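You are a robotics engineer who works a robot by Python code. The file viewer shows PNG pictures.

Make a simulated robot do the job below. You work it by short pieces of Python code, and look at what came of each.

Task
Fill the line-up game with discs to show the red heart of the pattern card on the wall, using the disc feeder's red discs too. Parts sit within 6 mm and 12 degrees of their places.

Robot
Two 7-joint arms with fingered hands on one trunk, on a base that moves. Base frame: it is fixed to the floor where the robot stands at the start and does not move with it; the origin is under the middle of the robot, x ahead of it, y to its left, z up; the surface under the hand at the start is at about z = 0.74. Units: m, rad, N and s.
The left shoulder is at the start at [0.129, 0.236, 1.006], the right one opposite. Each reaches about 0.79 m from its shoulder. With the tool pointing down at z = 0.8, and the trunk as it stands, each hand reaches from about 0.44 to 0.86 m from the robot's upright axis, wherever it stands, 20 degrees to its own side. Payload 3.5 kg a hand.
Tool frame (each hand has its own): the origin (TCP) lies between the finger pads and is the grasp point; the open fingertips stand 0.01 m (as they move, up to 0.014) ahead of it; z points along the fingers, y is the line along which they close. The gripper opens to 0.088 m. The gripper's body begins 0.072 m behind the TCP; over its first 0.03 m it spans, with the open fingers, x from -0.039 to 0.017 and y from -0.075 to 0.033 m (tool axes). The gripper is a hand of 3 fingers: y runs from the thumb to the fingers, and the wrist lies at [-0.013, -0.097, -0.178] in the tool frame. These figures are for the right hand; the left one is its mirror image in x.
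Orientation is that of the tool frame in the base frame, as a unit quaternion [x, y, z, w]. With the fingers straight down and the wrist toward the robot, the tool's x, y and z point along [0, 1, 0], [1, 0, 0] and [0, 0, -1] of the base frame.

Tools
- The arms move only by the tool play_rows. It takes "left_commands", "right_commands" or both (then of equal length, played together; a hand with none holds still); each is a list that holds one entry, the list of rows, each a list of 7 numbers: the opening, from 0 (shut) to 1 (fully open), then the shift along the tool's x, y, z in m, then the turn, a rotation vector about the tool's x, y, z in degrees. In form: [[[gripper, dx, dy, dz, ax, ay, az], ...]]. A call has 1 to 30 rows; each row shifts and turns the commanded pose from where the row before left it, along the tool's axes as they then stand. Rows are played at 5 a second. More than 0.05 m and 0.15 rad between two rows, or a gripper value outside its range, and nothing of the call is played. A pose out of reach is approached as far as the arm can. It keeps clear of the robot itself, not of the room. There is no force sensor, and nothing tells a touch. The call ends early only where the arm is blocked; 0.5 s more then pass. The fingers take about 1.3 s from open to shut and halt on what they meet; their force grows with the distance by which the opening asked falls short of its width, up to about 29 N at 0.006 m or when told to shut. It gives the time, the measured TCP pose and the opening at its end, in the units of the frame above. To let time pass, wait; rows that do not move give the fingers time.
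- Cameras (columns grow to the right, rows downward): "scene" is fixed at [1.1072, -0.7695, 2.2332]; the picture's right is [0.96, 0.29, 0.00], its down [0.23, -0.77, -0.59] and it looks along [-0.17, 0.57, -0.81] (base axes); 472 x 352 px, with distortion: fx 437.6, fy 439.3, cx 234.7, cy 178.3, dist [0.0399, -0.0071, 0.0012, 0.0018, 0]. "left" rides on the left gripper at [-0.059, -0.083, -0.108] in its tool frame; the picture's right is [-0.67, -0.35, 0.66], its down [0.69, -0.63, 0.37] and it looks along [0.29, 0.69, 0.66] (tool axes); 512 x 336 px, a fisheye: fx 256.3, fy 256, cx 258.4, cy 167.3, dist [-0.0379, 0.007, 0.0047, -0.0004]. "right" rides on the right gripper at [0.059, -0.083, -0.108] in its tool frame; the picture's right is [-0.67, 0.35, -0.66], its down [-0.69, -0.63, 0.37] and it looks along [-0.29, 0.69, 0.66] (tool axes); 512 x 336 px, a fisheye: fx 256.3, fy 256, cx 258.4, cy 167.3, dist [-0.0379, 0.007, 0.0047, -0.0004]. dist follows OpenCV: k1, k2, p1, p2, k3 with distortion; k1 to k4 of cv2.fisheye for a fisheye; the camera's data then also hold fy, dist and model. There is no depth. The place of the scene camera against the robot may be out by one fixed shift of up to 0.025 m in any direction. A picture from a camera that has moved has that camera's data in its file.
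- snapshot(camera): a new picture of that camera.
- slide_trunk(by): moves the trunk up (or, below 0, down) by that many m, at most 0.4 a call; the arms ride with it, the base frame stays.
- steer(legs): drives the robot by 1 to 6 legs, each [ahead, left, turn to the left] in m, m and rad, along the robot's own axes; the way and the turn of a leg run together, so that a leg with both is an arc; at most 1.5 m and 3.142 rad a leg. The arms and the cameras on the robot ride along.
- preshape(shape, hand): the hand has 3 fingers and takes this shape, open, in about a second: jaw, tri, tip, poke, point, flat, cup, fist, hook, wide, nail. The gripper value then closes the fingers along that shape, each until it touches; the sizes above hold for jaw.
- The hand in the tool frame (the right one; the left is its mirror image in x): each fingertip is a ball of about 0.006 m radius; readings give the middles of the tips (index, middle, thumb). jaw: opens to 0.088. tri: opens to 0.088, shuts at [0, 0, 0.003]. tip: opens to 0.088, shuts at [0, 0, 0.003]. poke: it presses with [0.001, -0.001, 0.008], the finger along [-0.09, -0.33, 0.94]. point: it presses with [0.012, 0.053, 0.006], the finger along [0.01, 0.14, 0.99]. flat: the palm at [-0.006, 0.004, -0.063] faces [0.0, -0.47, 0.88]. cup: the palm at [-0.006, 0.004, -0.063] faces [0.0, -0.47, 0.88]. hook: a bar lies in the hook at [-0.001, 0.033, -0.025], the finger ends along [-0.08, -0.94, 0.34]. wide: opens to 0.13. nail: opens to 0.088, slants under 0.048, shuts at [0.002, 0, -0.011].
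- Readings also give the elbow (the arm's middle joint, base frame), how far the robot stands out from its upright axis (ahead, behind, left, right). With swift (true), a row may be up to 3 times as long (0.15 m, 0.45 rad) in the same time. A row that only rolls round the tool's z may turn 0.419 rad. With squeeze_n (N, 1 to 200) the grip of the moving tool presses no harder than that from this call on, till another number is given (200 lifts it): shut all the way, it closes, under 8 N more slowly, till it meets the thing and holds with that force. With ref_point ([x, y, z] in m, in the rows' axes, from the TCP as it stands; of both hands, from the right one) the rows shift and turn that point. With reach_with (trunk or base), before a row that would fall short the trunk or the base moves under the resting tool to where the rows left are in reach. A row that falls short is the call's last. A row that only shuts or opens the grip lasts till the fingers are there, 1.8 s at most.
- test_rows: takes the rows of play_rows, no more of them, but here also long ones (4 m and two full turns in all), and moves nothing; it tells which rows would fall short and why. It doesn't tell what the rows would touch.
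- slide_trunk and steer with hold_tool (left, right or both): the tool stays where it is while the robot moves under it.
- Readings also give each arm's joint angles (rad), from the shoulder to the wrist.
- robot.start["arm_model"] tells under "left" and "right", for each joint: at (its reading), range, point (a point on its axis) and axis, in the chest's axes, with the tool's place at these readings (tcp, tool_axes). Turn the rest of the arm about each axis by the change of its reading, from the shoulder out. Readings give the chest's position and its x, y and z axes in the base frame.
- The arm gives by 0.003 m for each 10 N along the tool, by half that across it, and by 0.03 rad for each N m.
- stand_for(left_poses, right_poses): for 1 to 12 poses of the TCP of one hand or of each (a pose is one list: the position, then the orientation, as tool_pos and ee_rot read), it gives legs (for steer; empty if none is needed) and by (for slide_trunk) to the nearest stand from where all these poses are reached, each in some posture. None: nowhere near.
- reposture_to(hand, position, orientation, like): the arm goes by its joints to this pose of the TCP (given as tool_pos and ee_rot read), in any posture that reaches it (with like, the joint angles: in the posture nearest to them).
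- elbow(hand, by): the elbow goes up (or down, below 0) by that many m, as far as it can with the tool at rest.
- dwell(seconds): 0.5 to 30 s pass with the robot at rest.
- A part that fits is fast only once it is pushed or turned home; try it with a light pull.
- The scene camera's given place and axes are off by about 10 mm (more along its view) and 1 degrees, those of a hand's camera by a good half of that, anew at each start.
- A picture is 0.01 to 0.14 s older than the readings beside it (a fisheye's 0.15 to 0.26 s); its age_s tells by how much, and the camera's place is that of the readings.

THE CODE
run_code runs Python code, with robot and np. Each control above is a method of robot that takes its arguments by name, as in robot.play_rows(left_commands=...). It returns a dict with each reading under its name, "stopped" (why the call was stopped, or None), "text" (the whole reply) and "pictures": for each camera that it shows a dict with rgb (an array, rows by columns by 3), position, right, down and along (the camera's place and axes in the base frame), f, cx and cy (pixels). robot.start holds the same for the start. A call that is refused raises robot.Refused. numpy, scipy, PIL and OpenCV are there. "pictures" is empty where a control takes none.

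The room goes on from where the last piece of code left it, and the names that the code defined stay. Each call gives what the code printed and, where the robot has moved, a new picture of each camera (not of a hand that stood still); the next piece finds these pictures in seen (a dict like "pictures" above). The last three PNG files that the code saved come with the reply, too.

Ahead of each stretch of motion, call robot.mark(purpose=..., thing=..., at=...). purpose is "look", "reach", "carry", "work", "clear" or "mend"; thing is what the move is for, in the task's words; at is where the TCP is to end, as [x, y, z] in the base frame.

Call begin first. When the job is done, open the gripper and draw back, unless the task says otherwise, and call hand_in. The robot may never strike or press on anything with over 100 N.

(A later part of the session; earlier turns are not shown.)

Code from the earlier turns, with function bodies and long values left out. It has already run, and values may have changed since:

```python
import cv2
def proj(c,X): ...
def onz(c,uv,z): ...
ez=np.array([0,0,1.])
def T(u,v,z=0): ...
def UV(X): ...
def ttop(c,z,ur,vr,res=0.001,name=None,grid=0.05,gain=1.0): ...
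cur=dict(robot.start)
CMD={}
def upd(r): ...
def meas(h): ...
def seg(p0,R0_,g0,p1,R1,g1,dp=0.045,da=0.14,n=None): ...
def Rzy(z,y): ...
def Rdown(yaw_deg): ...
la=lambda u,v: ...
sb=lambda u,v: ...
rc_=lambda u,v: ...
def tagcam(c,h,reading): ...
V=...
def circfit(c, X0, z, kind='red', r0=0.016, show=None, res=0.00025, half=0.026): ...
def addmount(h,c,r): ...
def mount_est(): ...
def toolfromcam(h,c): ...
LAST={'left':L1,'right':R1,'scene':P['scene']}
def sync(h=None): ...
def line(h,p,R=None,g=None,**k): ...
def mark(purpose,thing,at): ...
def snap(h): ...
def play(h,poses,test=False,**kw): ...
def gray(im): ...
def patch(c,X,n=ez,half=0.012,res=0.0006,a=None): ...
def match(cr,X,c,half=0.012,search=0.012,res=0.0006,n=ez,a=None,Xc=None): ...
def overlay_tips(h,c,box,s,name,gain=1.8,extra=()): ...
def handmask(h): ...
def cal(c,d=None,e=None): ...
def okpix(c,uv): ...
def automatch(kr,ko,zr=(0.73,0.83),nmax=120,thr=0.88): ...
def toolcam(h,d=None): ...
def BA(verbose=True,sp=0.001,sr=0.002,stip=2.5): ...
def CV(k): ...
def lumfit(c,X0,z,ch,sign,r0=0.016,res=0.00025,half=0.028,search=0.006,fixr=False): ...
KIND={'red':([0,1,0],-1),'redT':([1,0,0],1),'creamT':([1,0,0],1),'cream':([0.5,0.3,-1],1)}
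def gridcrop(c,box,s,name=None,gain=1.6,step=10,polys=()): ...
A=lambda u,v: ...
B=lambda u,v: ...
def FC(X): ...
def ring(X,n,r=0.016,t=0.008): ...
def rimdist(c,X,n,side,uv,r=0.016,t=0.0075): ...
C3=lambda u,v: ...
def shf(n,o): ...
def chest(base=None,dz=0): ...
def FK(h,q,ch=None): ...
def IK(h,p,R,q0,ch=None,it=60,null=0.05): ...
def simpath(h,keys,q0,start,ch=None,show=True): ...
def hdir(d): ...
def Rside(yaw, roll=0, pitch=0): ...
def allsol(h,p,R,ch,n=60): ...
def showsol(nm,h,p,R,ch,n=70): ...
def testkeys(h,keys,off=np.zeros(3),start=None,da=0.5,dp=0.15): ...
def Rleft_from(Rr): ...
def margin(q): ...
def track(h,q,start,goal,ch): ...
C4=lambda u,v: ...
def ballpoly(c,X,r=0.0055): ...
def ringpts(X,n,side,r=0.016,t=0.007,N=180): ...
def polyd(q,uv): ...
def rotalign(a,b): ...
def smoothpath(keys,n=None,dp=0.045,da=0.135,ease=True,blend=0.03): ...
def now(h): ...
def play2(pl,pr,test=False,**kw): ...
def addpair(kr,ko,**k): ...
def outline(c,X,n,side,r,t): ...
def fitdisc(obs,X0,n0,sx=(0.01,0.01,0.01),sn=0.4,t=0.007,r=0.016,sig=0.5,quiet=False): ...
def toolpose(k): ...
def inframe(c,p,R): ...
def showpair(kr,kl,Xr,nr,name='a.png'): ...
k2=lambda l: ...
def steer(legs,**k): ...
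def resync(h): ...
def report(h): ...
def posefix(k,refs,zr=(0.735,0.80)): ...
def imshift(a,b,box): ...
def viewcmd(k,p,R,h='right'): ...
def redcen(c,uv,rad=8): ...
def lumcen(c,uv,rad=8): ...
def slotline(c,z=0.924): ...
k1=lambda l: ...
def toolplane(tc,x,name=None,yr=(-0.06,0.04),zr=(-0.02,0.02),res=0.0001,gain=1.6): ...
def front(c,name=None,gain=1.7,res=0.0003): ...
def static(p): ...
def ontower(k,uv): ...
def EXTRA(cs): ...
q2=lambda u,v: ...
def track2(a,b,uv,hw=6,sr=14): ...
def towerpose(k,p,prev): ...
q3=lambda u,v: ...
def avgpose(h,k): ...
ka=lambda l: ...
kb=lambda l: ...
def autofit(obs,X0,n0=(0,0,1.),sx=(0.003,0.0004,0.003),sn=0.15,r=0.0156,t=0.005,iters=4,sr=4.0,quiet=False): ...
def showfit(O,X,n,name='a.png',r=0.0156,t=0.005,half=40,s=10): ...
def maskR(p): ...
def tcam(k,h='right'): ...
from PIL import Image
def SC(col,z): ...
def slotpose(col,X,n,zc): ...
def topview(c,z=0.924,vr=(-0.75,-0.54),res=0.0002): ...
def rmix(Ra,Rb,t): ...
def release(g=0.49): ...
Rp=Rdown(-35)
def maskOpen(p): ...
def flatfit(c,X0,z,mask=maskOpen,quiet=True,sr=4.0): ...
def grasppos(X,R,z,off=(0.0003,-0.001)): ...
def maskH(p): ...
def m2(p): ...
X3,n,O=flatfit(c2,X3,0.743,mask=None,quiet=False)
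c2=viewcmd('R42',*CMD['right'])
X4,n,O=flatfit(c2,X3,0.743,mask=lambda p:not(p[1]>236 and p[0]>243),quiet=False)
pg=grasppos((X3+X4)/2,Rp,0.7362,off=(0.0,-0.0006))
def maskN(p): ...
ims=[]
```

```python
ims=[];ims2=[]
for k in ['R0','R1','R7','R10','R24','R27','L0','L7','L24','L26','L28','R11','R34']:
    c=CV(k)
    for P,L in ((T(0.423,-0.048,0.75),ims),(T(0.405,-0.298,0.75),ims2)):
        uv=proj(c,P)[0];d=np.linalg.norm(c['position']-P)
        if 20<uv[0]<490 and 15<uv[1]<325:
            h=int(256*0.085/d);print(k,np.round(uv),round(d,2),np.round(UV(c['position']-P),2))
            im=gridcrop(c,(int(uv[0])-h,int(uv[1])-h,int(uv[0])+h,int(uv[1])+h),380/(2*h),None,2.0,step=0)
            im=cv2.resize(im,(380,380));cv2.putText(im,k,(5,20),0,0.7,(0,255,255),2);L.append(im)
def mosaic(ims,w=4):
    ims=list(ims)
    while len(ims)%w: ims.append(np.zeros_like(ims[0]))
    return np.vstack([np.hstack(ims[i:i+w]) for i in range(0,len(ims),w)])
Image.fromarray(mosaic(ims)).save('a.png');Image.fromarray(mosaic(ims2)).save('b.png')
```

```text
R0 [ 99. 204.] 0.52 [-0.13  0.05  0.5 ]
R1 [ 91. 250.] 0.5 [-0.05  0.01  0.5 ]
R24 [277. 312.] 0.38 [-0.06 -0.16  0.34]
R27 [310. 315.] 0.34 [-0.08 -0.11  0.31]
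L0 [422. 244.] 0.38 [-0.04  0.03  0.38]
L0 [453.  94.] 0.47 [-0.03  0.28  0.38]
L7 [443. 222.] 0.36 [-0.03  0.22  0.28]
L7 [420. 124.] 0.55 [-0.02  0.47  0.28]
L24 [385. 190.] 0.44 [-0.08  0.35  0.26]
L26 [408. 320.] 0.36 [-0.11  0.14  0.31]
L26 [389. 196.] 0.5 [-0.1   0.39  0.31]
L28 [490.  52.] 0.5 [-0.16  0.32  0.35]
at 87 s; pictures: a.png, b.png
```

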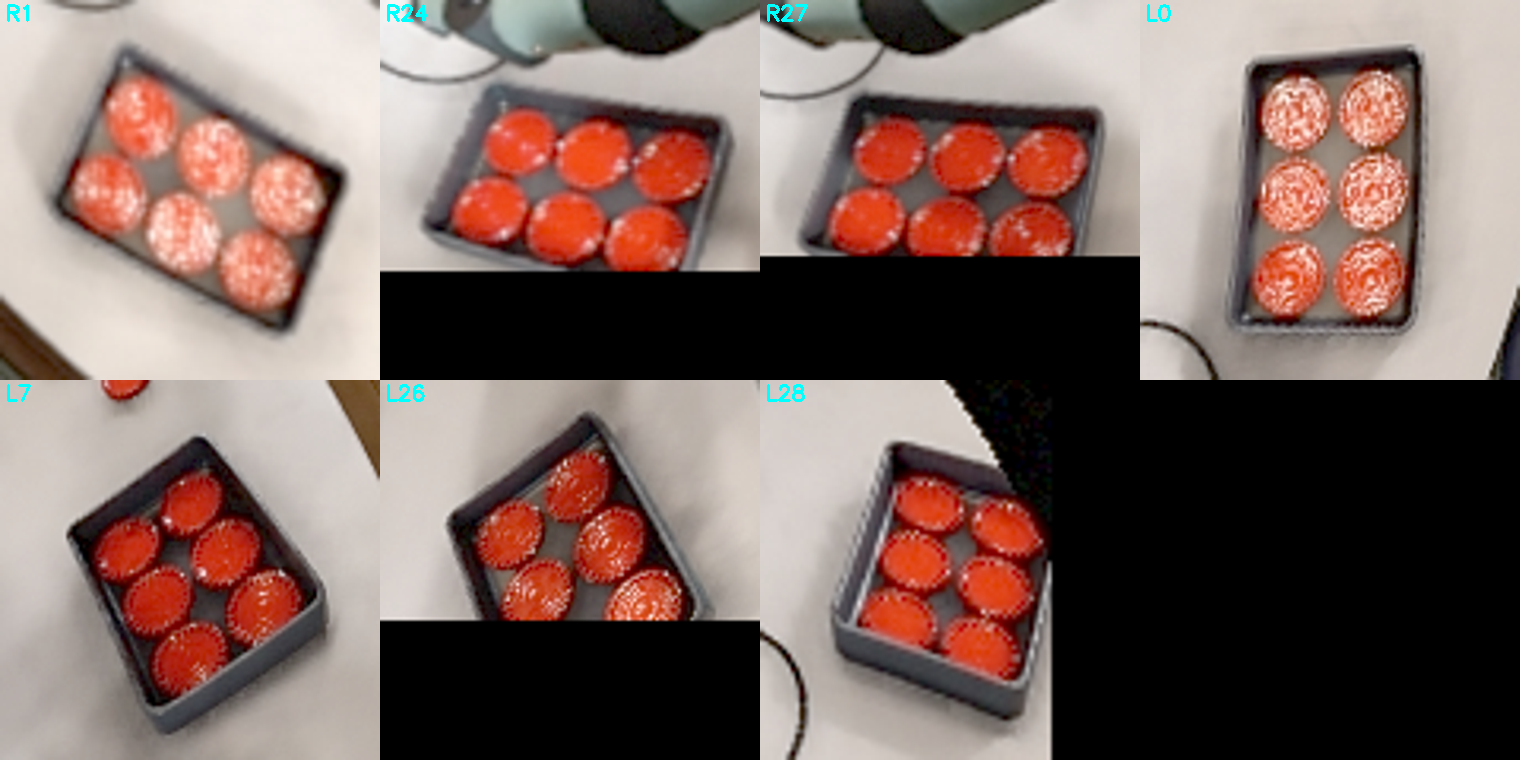

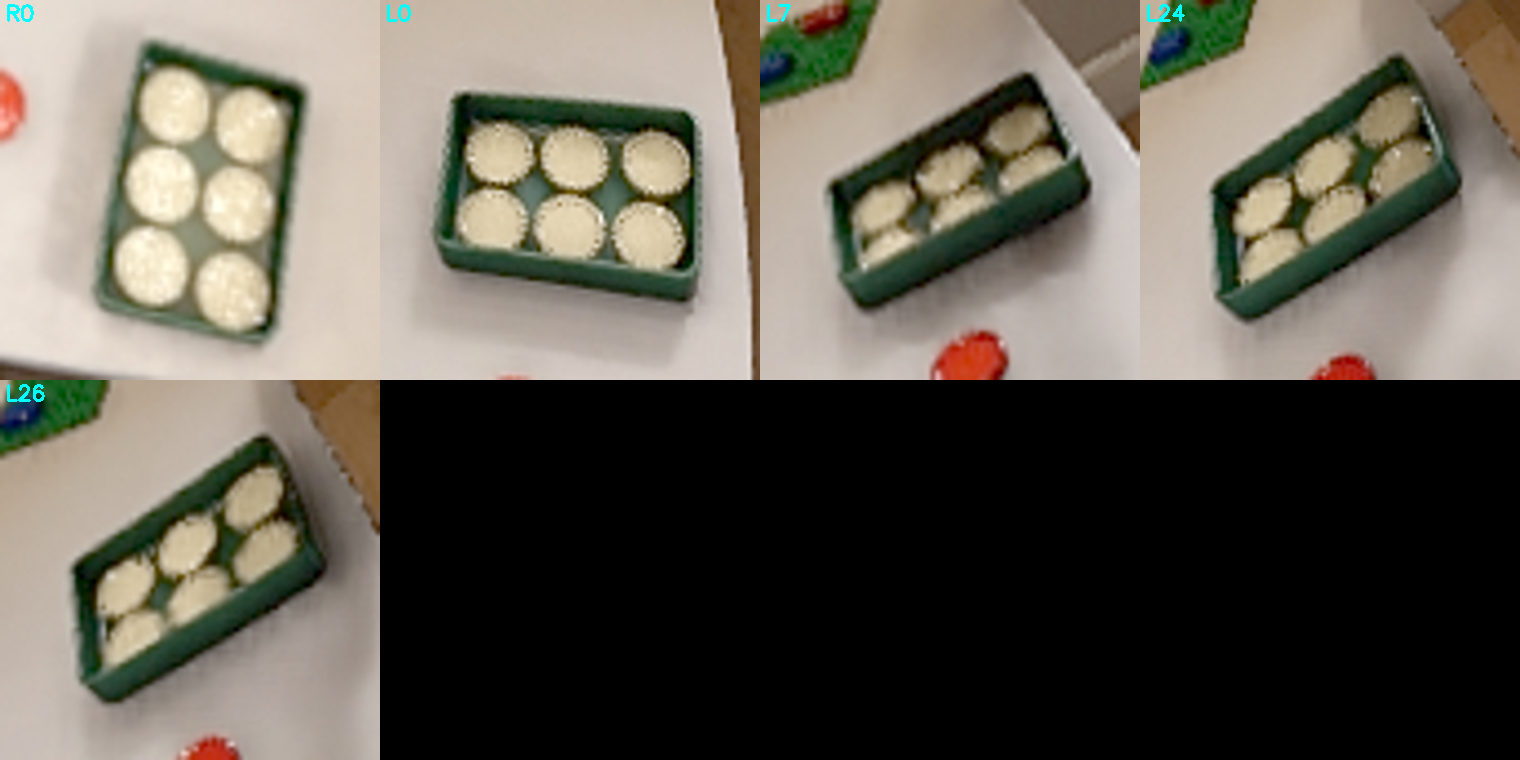

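```python
HX,Hn=np.array([0.0012,0.0005,-0.0047]),np.array([-0.02,-0.09,0.995])
def carrypath(col,HX,Hn,mids,zc=0.9435):
    p1,R1=slotpose(col,HX,Hn,zc);p0,R0,_=now('right')
    keys=[(p0,R0,0)]+[(m,rmix(R0,R1,t),0) for m,t in mids]+[(p1+T(-0.012,0,0.032),R1,0),(p1+0.012*ez,R1,0)]
    ps=smoothpath(keys,blend=0.04,da=0.13)+[(p1+0.003*ez,R1,0),(p1,R1,0),(p1,R1,0)]
    return ps,p1,R1
ps,p1,R1=carrypath(3,HX,Hn,[(T(0.575,-0.65,0.83),0.15),(T(0.62,-0.648,0.94),0.65)])
print(len(ps),play('right',ps,test=True))
for p,R,g in ps: print(np.round(UV(p),3),np.round(np.degrees((R*R1.inv()).magnitude())),end=' | ')
simpath('right',[('k',p,R) for p,R,g in ps[3::4]],cur['right_joint angles'],CMD['right'])
mark('carry','loose red disc to column 3',p1)
r=play('right',ps);V['R46']=LAST['right'];print(cur['right_fingertips'])
ims=[gridcrop(V[k],(220,170,320,280),7,None,1.7) for k in ['R45','R46']]
Image.fromarray(np.hstack(ims)).save('b.png')
Image.fromarray(np.vstack([topview(viewcmd('R46',*CMD['right'])),topview(cal(V['R46']))])).save('a.png')
```

```text
19 every row is in reach
right fingertips at the last pose, as now bent (base frame): [[0.964, -0.124, 0.944], [0.921, -0.124, 0.935], [0.943, -0.09, 0.945]]
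[ 0.571 -0.65   0.781] 102.0 | [ 0.573 -0.65   0.809] 95.0 | [ 0.577 -0.65   0.833] 88.0 | [ 0.583 -0.65   0.849] 80.0 | [ 0.589 -0.649  0.864] 73.0 | [ 0.595 -0.649  0.879] 66.0 | [ 0.601 -0.649  0.894] 59.0 | [ 0.607 -0.649  0.909] 52.0 | [ 0.614 -0.648  0.924] 44.0 | [ 0.622 -0.648  0.937] 37.0 | [ 0.637 -0.647  0.946] 30.0 | [ 0.654 -0.647  0.953] 23.0 | [ 0.672 -0.646  0.96 ] 16.0 | [ 0.69  -0.645  0.966] 9.0 | [ 0.71  -0.644  0.968] 1.0 | [ 0.723 -0.644  0.954] 0.0 | [ 0.723 -0.644  0.945] 0.0 | [ 0.723 -0.644  0.942] 0.0 | [ 0.723 -0.644  0.942] 0.0 | k        [ 0.78  1.1   0.06  1.53  1.04 -1.52  1.5 ] worst 0.0000 elbow [ 0.18 -0.63  0.88] reach 0.464
k        [ 0.75  0.98  0.19  1.62  0.72 -1.36  1.83] worst 0.0000 elbow [ 0.18 -0.61  0.86] reach 0.446
k        [ 0.9   0.73  0.26  1.52  0.19 -1.14  2.13] worst 0.0000 elbow [ 0.23 -0.55  0.83] reach 0.465
k        [ 1.16  0.49  0.36  1.09 -0.61 -0.77  2.61] worst 0.0000 elbow [ 0.29 -0.47  0.84] reach 0.532
right cmd [ 0.7226 -0.6443  0.9424] cam [ 1.4 -0.6 -0.3] rd [2.3 0.2 0.8] deg [ 0.1  -0.06 -0.22] open 0.0003 q [ 1.14  0.52  0.31  1.08 -0.61 -0.78  2.69] elb [ 0.29 -0.48  0.84] t 91.5
[[0.0034, 0.0022, -0.0103], [-0.0068, -0.0028, -0.0478], [0.0019, -0.0063, -0.0123]]
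at 92 s; pictures: scene, right, b.png, a.png
```

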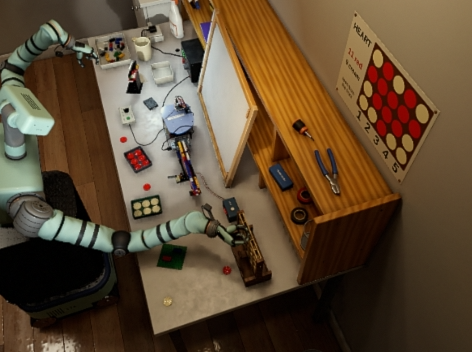

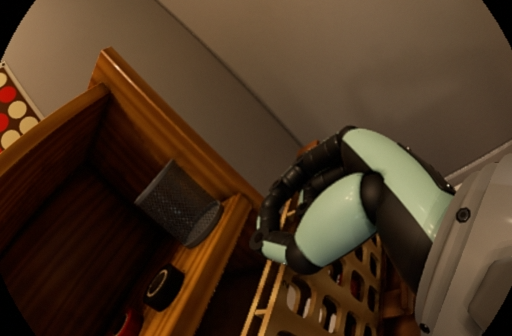

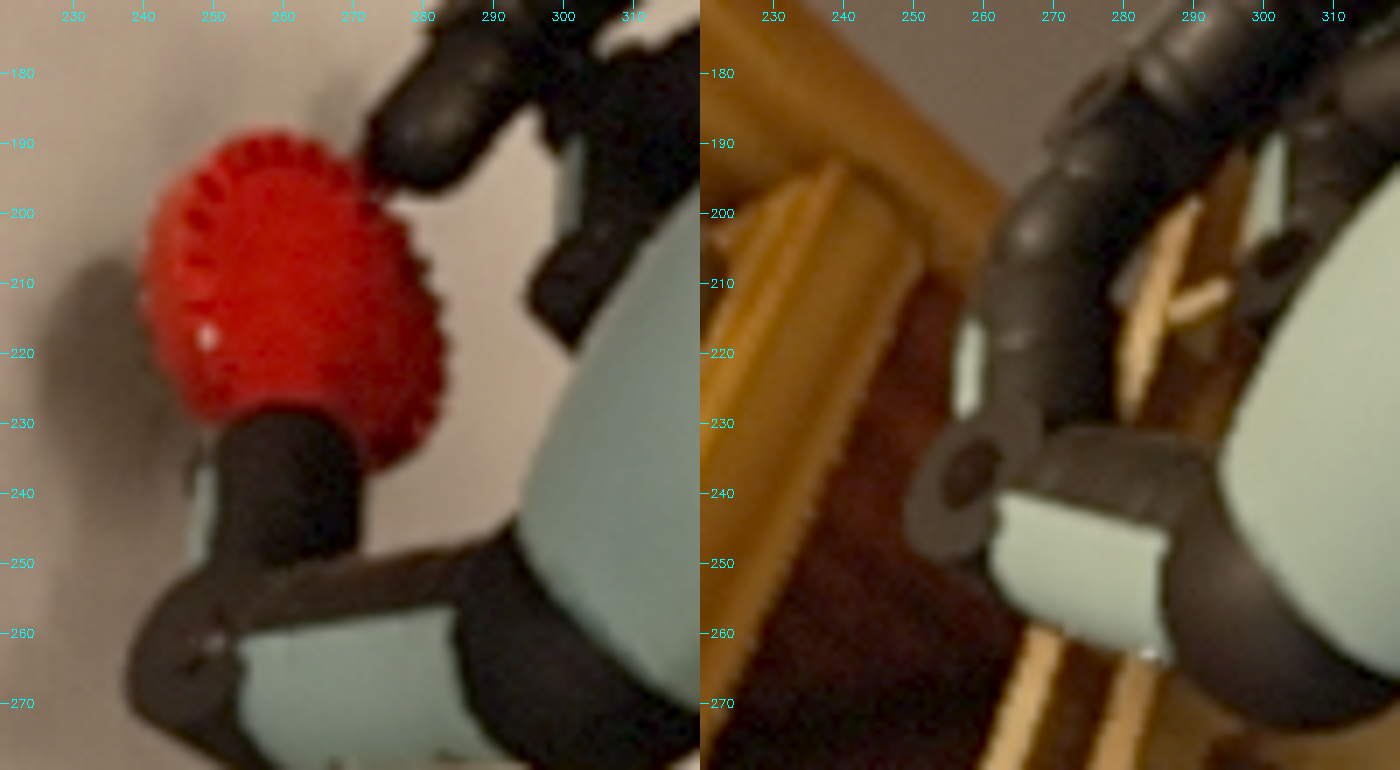

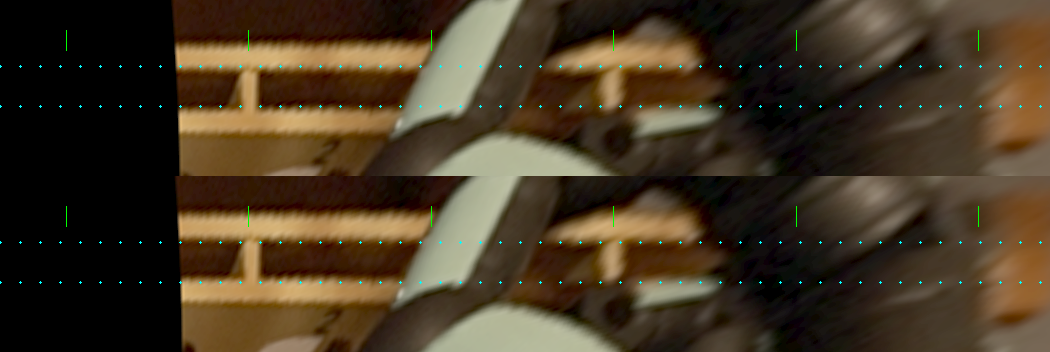

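```python
s=dict(seen['scene']);s['hand']='scene';V['S46']=s;cs=cal(s)
uv=redcen(cs,(227,270),6);print(uv,np.round(UV(onz(cs,uv,0.744)),4))
uv0=redcen(cal(V['S27']),(210,272),6);print(uv0,np.round(UV(onz(cs,uv0,0.744)),4))
ims=[ttop(cal(V[k]),0.746,(0.45,0.85),(-0.82,-0.42),0.0007,None,0.05,1.5) for k in ['S27','S46']]
Image.fromarray(np.hstack(ims)).save('a.png')
front(cal(V['R46']),'b.png',2.0)
```

```text
[226.45394542 269.75066746] [[ 0.6269 -0.6609  0.744 ]]
[209.45717014 271.60387893] [[ 0.5656 -0.6471  0.744 ]]
at 92 s; pictures: a.png, b.png
```

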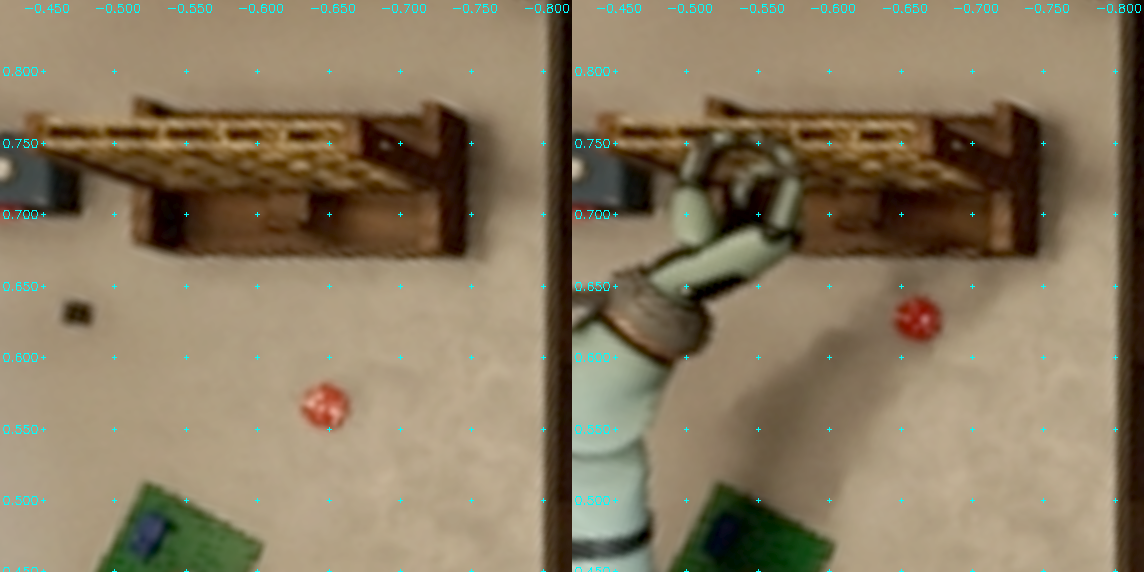

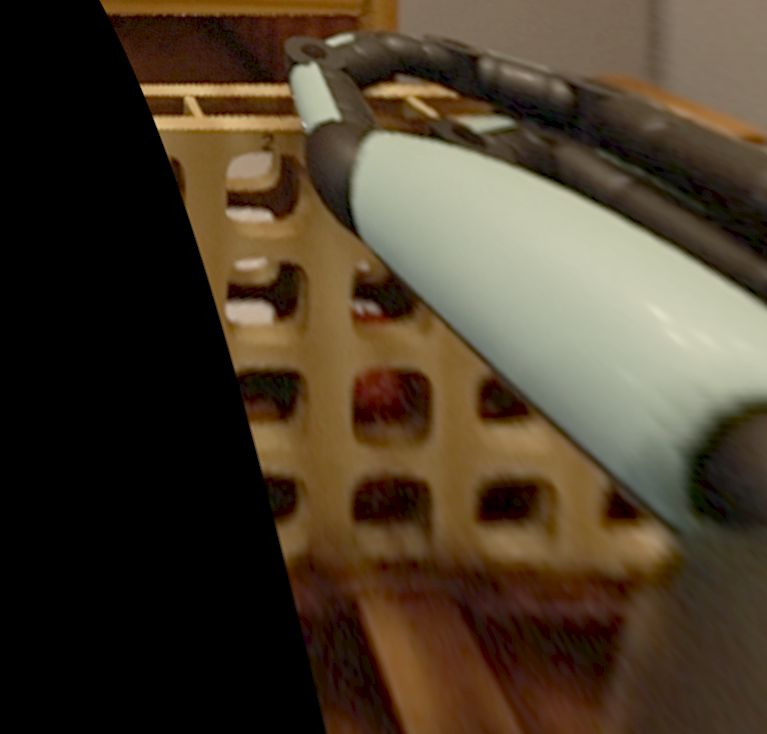

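```python
PB=T(0.627,-0.664,0);Rp=Rdown(-68);GO=0.48
p0,R0,_=now('right')
keys=[(p0,R0,0.0),(p0+T(-0.05,0,0.008),rmix(R0,Rp,0.1),0.15),(T(0.625,-0.655,0.88),rmix(R0,Rp,0.7),GO),(PB+0.79*ez,Rp,GO),(PB+0.762*ez,Rp,GO)]
pr=smoothpath(keys,blend=0.03);pr+=[pr[-1]]
print(len(pr),play('right',pr,test=True))
simpath('right',[('k',p,R) for p,R,g in pr[3::4]],cur['right_joint angles'],CMD['right'])
mark('mend','dropped red disc',PB+0.762*ez)
r=play('right',pr);V['R47']=LAST['right'];print(cur['right_fingertips'])
def maskNO(p): return not(p[1]>235 and p[0]>241) and not(p[0]>274 and p[1]<193)
def locate(k,P,z,kind='red',mask=maskNO,show='a.png',search=0.008):
    c2=viewcmd(k,*CMD['right']);c=cal(V[k])
    X0,rr,im=lumfit(c2,P,z,*KIND[kind],fixr=True,search=search)
    Xa,n,O=flatfit(c2,X0,z,mask,quiet=False,sr=3.0);Xb,_,_=flatfit(c,Xa,z,mask,sr=3.0)
    print('cmd',np.round(UV(Xa),4),'cam',np.round(UV(Xb),4))
    if show: showfit(O,Xa,n,show,half=35,s=8)
    return Xa
X3=locate('R47',PB,0.743)
```

```text
15 every row is in reach
right fingertips at the last pose, as now bent (base frame): [[0.9, -0.173, 0.774], [0.891, -0.179, 0.811], [0.893, -0.169, 0.775]]
k        [ 1.02  0.52  0.43  1.47  0.06 -1.27  1.97] worst 0.0000 elbow [ 0.26 -0.49  0.82] reach 0.474
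k        [ 1.12  0.57  0.46  1.39  0.3  -1.71  1.66] worst 0.0000 elbow [ 0.28 -0.5   0.84] reach 0.489
k        [ 1.25  0.63  0.36  0.97  0.3  -1.83  1.46] worst 0.0000 elbow [ 0.3  -0.5   0.88] reach 0.546
right cmd [ 0.627 -0.664  0.762] cam [ 1.2 -0.6 -0. ] rd [ 1.5 -0.4 -0.9] deg [-0.11 -0.04 -0.31] open 0.0419 q [ 1.28  0.68  0.18  0.74  0.35 -1.72  1.46] elb [ 0.3 -0.5  0.9] t 95.1
[[0.0014, 0.0271, -0.0103], [-0.0074, -0.0029, -0.0391], [0.0005, -0.0283, -0.0113]]
disc [ 896.1 -176.4  743. ] n [-0.    -0.001  1.   ] rms px 0.23 sd [0.1 0.1 0.1] [0.1 0.1]
cmd [ 0.6259 -0.665   0.743 ] cam [ 0.6271 -0.6656  0.743 ]
at 95 s; pictures: scene, right, a.png
```

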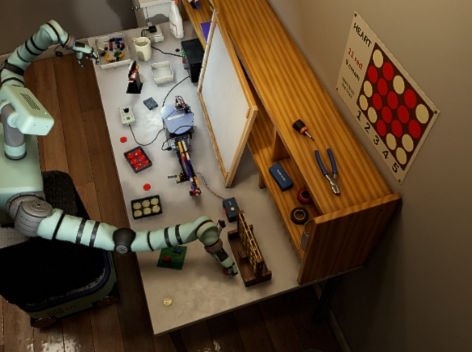

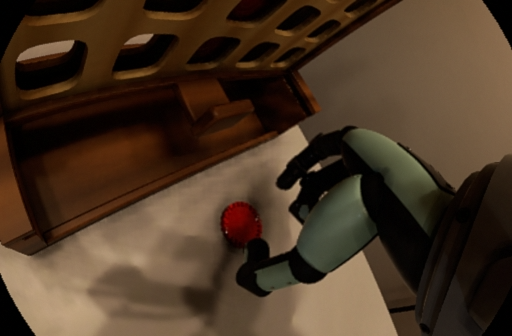

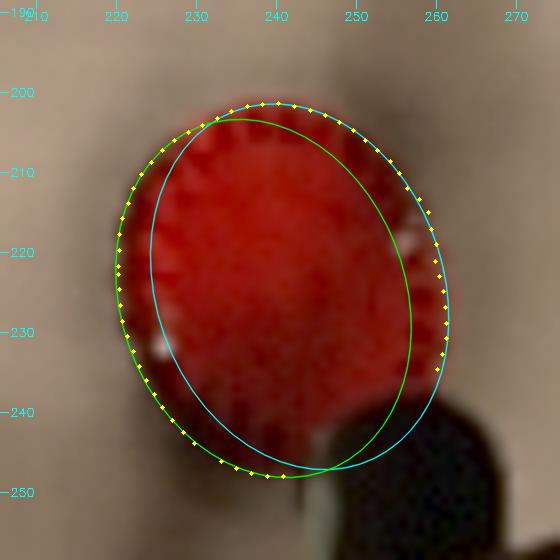

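```python
pg=grasppos(X3,Rp,0.7332,off=(0.0012,-0.0006))
ps=[(pg+0.014*ez,Rp,GO),(pg+0.004*ez,Rp,GO),(pg,Rp,GO),(pg,Rp,GO)]
print(play('right',ps,test=True))
mark('mend','dropped red disc',pg)
r=play('right',ps);V['R48']=LAST['right'];print(cur['right_fingertips'])
ims=[gridcrop(V[k],(220,160,320,290),6,None,1.8) for k in ['R43','R48']]
Image.fromarray(np.hstack(ims)).save('a.png')
Xb,nb,Ob=autofit([(tcam('R48'),lambda p:p[1]<236)],np.array([0.0012,-0.0006,-0.009]),sx=(0.003,0.001,0.003))
```

```text
every row is in reach
right fingertips at the last pose, as now bent (base frame): [[0.92, -0.191, 0.744], [0.89, -0.181, 0.773], [0.874, -0.161, 0.745]]
right cmd [ 0.625  -0.666   0.7332] cam [ 1.9 -1.   0.8] rd [ 1.4 -0.7  3.6] deg [-0.2  -0.17 -0.32] open 0.042 q [ 1.25  0.67  0.16  0.7   0.33 -1.64  1.45] elb [ 0.3  -0.51  0.89] t 95.9
[[0.0011, 0.0277, -0.0113], [-0.0074, -0.0029, -0.0391], [0.0019, -0.0263, -0.0112]]
disc [ 1.2 -0.8 -7.4] n [0.043 0.031 0.999] rms px 0.30 sd [0.4 0.7 0.7] [0.7 0.9]
at 96 s; pictures: scene, right, a.png
```

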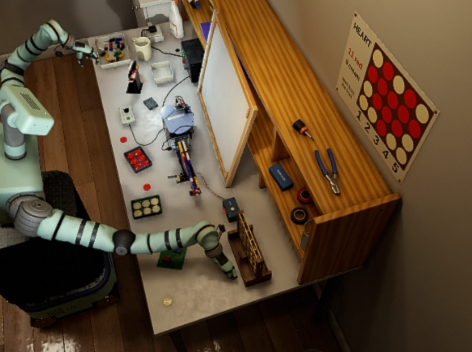

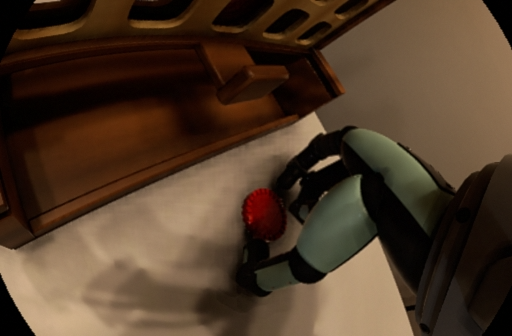

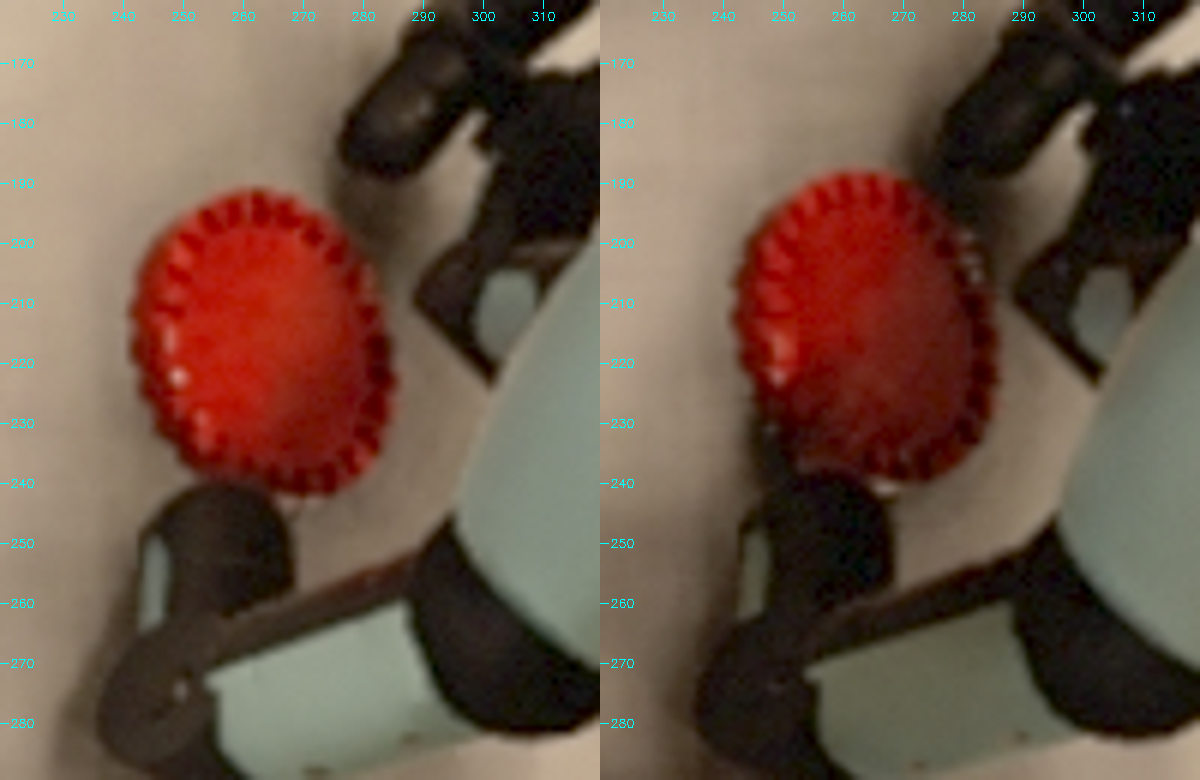

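```python
r=play('right',[(pg,Rp,0.0),(pg,Rp,0.0)],squeeze_n=5);V['R49']=LAST['right'];print(cur['right_fingertips'])
Xb,nb,Ob=autofit([(tcam('R49'),maskN)],np.array([0.001,-0.0004,-0.008]))
ims=[gridcrop(V[k],(230,170,300,260),9,None,2.0) for k in ['R44','R49']]
Image.fromarray(np.hstack(ims)).save('a.png')
```

```text
right cmd [ 0.625  -0.666   0.7332] cam [ 1.2 -2.4 -0.5] rd [ 1.3 -1.3  3.1] deg [-0.21 -0.15 -0.32] open 0.031 q [ 1.25  0.67  0.16  0.7   0.33 -1.64  1.45] elb [ 0.3  -0.5   0.89] t 96.8
[[0.0001, 0.0197, -0.011], [-0.0074, -0.0029, -0.0391], [0.0019, -0.0229, -0.0113]]
disc [ 2.4  0.3 -8.9] n [ 0.03  -0.014  0.999] rms px 0.42 sd [0.2 0.4 0.4] [0.6 0.9]
at 97 s; pictures: scene, right, a.png
```

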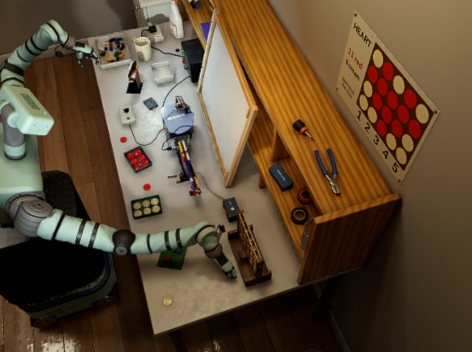

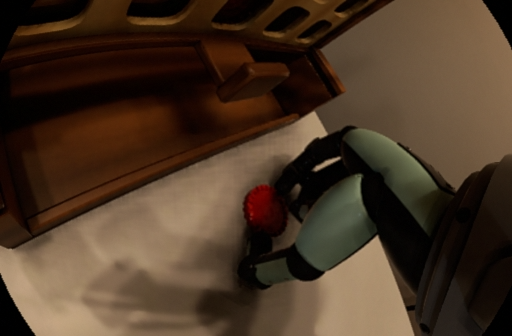

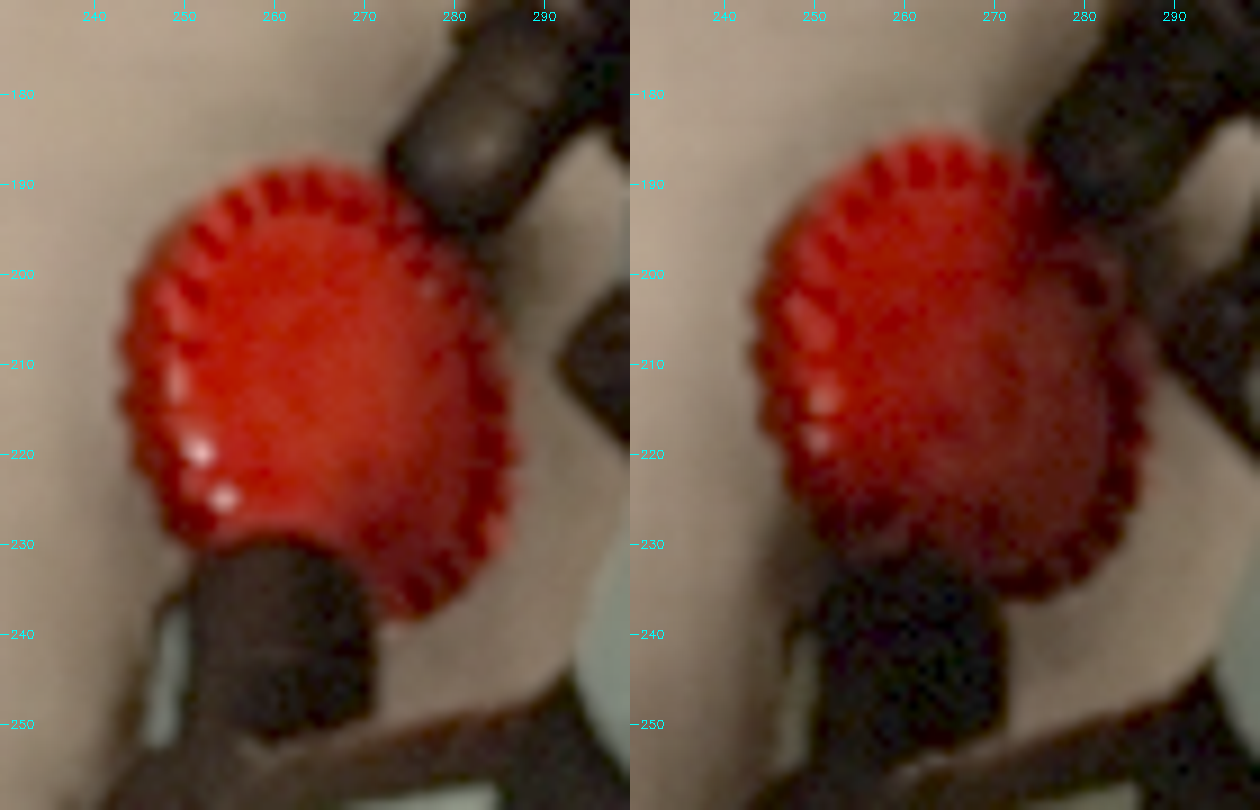

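```python
for k,m in (('R43',lambda p:p[1]<236),('R44',maskN),('R45',maskN),('R48',lambda p:p[1]<222 and not(p[0]>272 and p[1]<200) or p[0]>275 and p[1]>205),('R49',lambda p:p[1]<220 and not(p[0]>270 and p[1]<205) or p[0]>272 and p[1]>212)):
    print(k,end=' ');autofit([(tcam(k),m)],np.array([0.001,-0.0004,-0.008]),sx=(0.01,0.01,0.01),sn=0.3)
a=V['R48']['rgb'][20:150,30:330].mean(2).astype(np.float32);b=V['R49']['rgb'][20:150,30:330].mean(2).astype(np.float32)
print(cv2.phaseCorrelate(a,b))
ims=[gridcrop(V[k],(225,165,305,265),9,None,2.4) for k in ['R48','R49']]
Image.fromarray(np.hstack(ims)).save('a.png')
```

```text
R43 disc [-0.3 -1.2 -5.4] n [ 0.022 -0.012  1.   ] rms px 0.34 sd [0.5 0.9 1. ] [0.9 0.8]
R44 disc [ 0.4  0.7 -6.4] n [ 0.018 -0.008  1.   ] rms px 0.15 sd [0.3 0.5 0.5] [0.7 1. ]
R45 disc [ 0.3  1.9 -3.1] n [-0.017 -0.103  0.995] rms px 0.21 sd [0.3 0.5 0.6] [0.6 0.8]
R48 disc [ 1.1 -0.6 -7.2] n [0.034 0.018 0.999] rms px 0.18 sd [0.3 0.5 0.6] [0.7 1. ]
R49 disc [ 1.9  1.2 -8. ] n [0.017 0.006 1.   ] rms px 0.36 sd [0.3 0.4 0.5] [0.9 1. ]
((0.2126614664236115, -0.4191202273942167), 0.7591287860634887)
at 97 s; pictures: a.png
```

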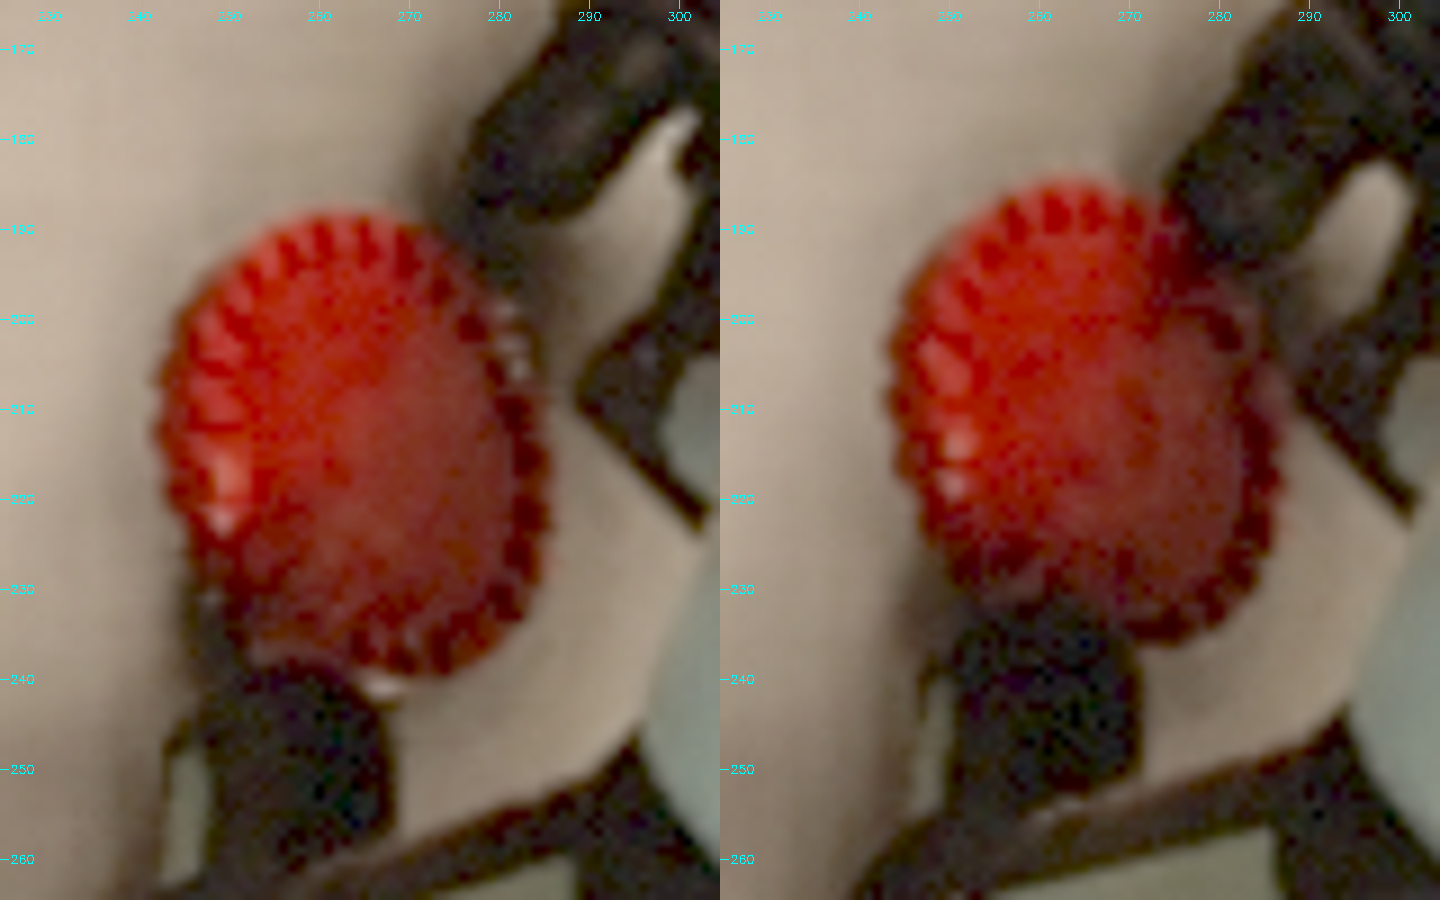

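```python
ims=[gridcrop(V['R27'],(120,100,200,190),8,None,2.6),gridcrop(V['R26'],(120,100,200,190),8,None,2.6)]
Image.fromarray(np.hstack(ims)).save('a.png')
ims=[gridcrop(V[k],(140,60,340,260),3.5,None,2.2,step=20) for k in ['L10','L26','L24','R24']]
Image.fromarray(mosaic(ims,2)).save('b.png')
ims=[gridcrop(V['R41'],(260,150,310,200),12,None,3.0),gridcrop(V['R41'],(205,250,255,300),12,None,3.0),gridcrop(V['R42'],(265,155,315,205),12,None,3.0),gridcrop(V['R42'],(230,232,280,282),12,None,3.0)]
Image.fromarray(mosaic(ims,2)).save('c.png')
```

```text
at 97 s; pictures: a.png, b.png, c.png
```

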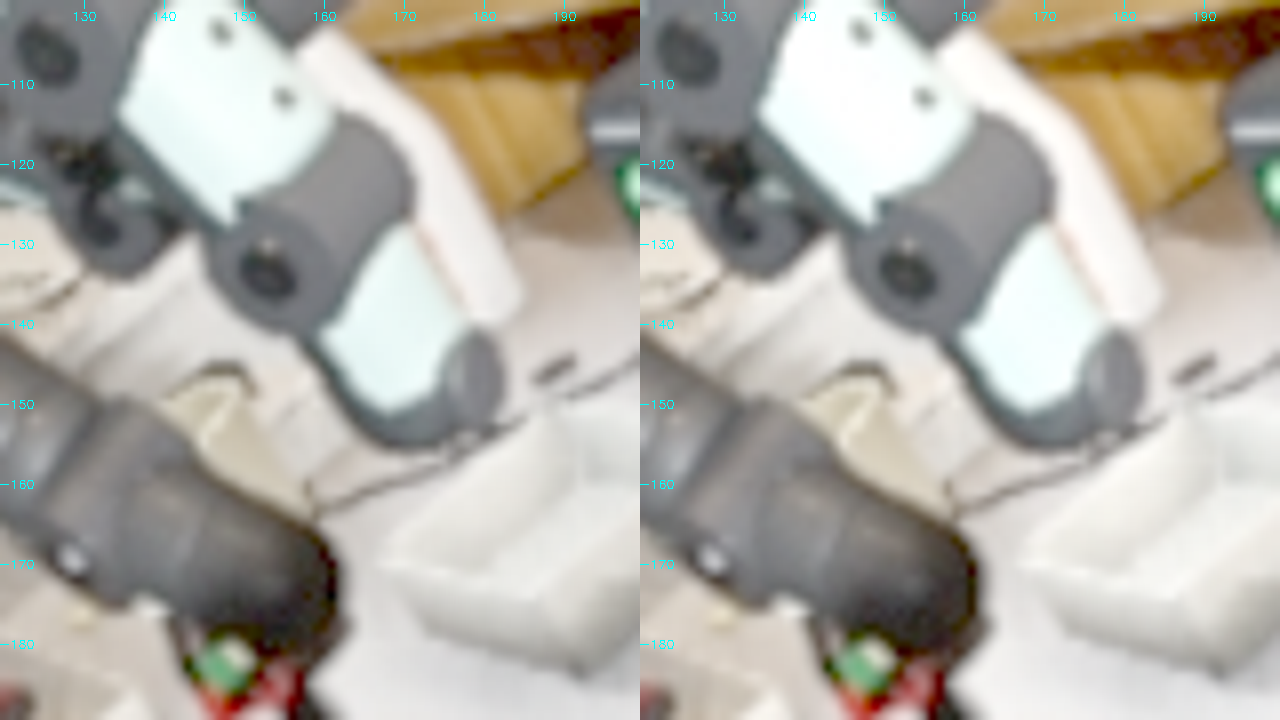

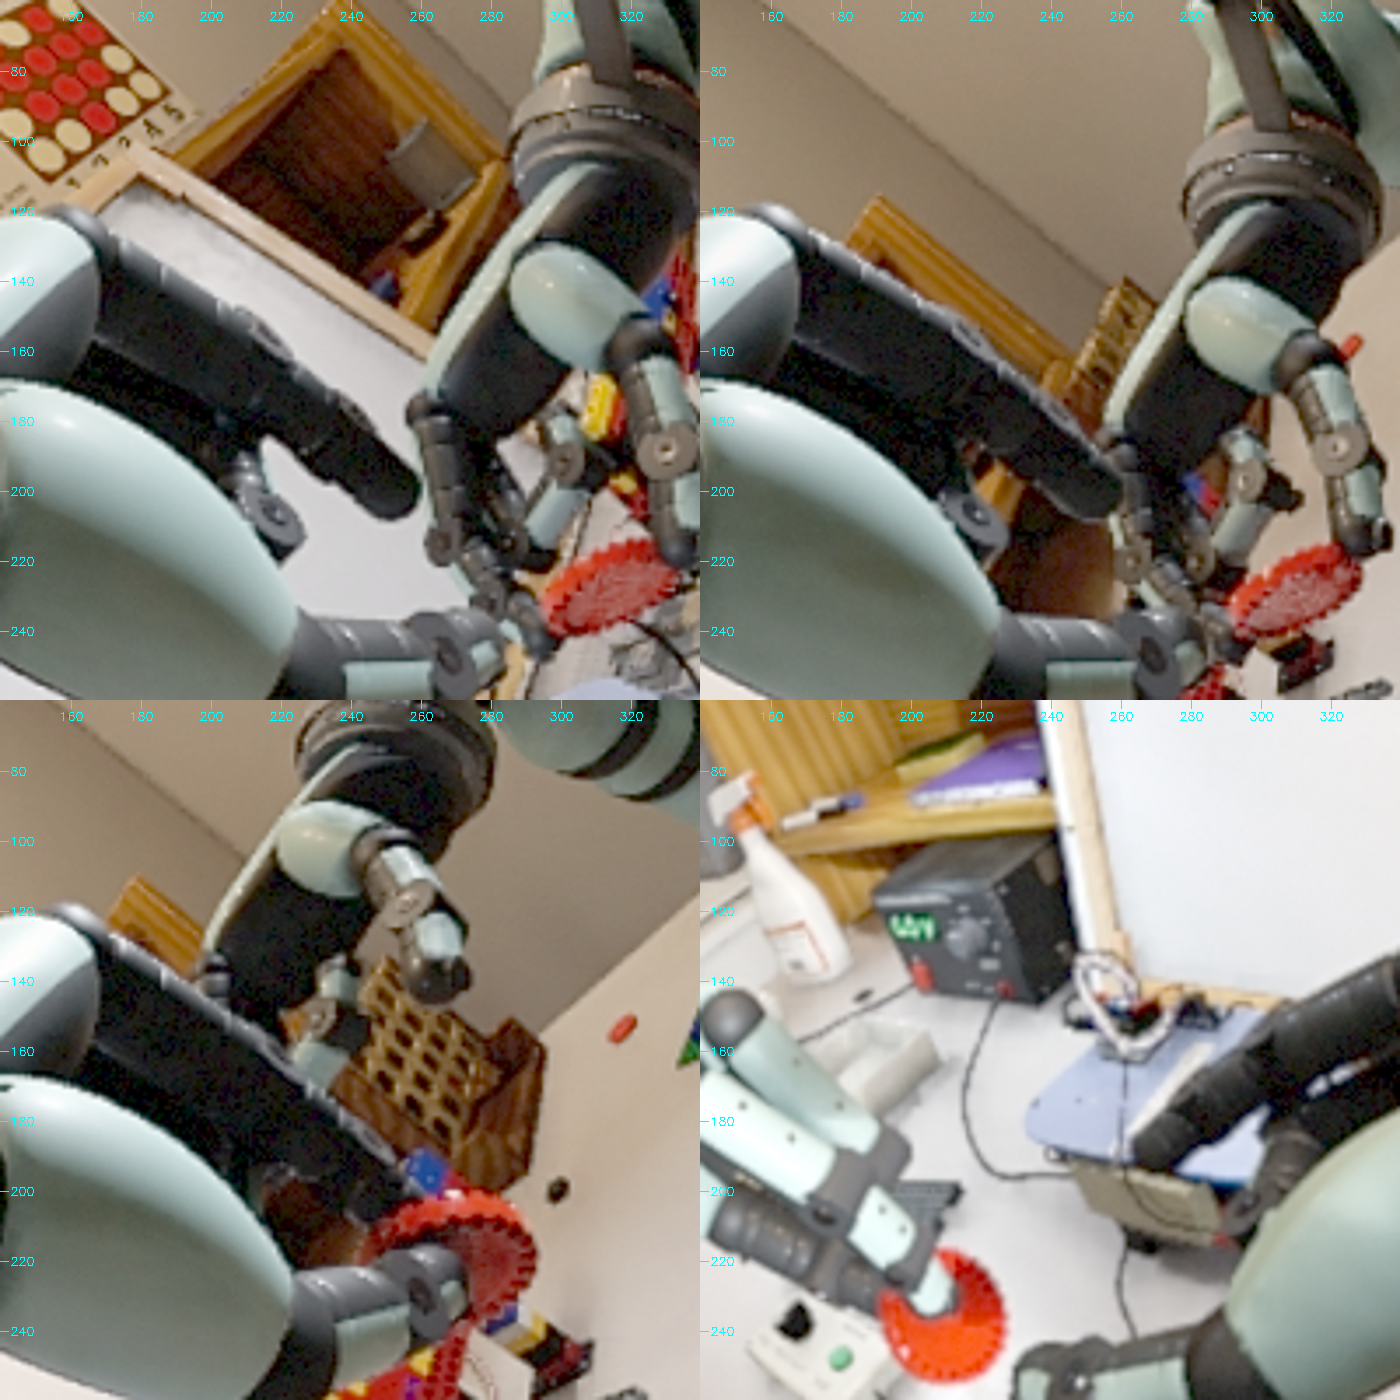

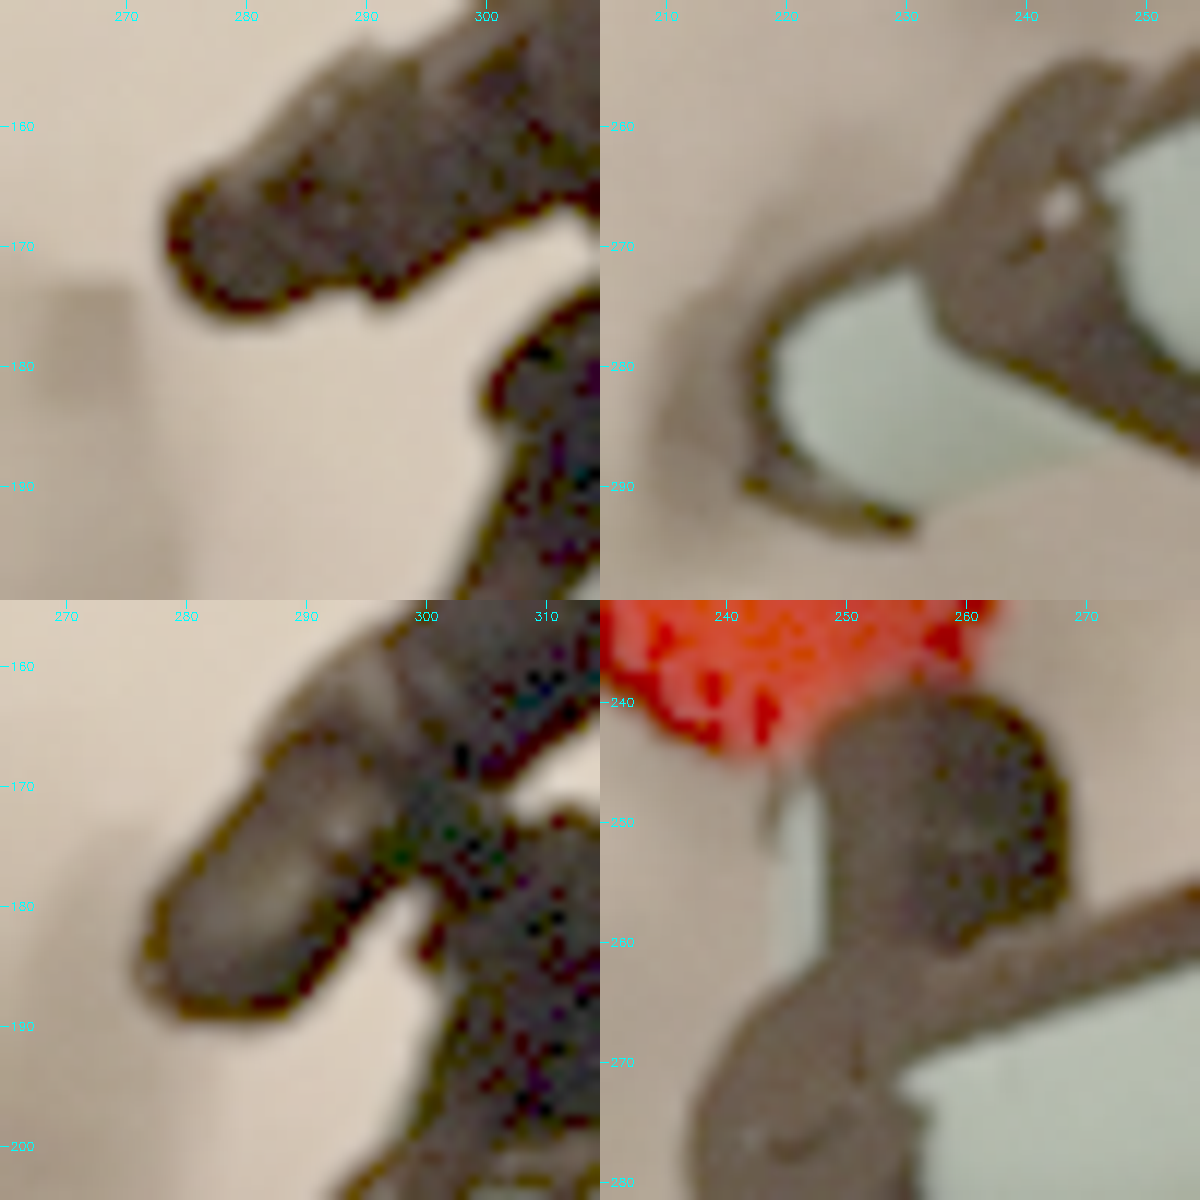

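```python
r=play('right',[(pg,Rp,0.0)]*3,squeeze_n=12);V['R50']=LAST['right'];print(cur['right_fingertips'])
mN=lambda p:p[1]<220 and not(p[0]>270 and p[1]<205) or p[0]>272 and p[1]>212
Xb,nb,Ob=autofit([(tcam('R50'),mN)],np.array([0.0015,0.0005,-0.008]),sx=(0.01,0.01,0.01),sn=0.3)
ims=[gridcrop(V[k],(225,165,305,265),9,None,2.4) for k in ['R49','R50']]
Image.fromarray(np.hstack(ims)).save('a.png')
```

```text
right cmd [ 0.625  -0.666   0.7332] cam [ 1.3 -1.9 -0.4] rd [ 1.4 -0.7  3.2] deg [-0.13 -0.15 -0.3 ] open 0.0261 q [ 1.25  0.67  0.16  0.7   0.33 -1.64  1.45] elb [ 0.3  -0.5   0.89] t 97.9
[[0.0006, 0.0179, -0.011], [-0.0064, -0.0031, -0.0484], [0.0005, -0.0208, -0.0109]]
disc [ 2.7  1.  -8. ] n [0.006 0.001 1.   ] rms px 0.22 sd [0.3 0.4 0.5] [0.8 1. ]
at 98 s; pictures: scene, right, a.png
```

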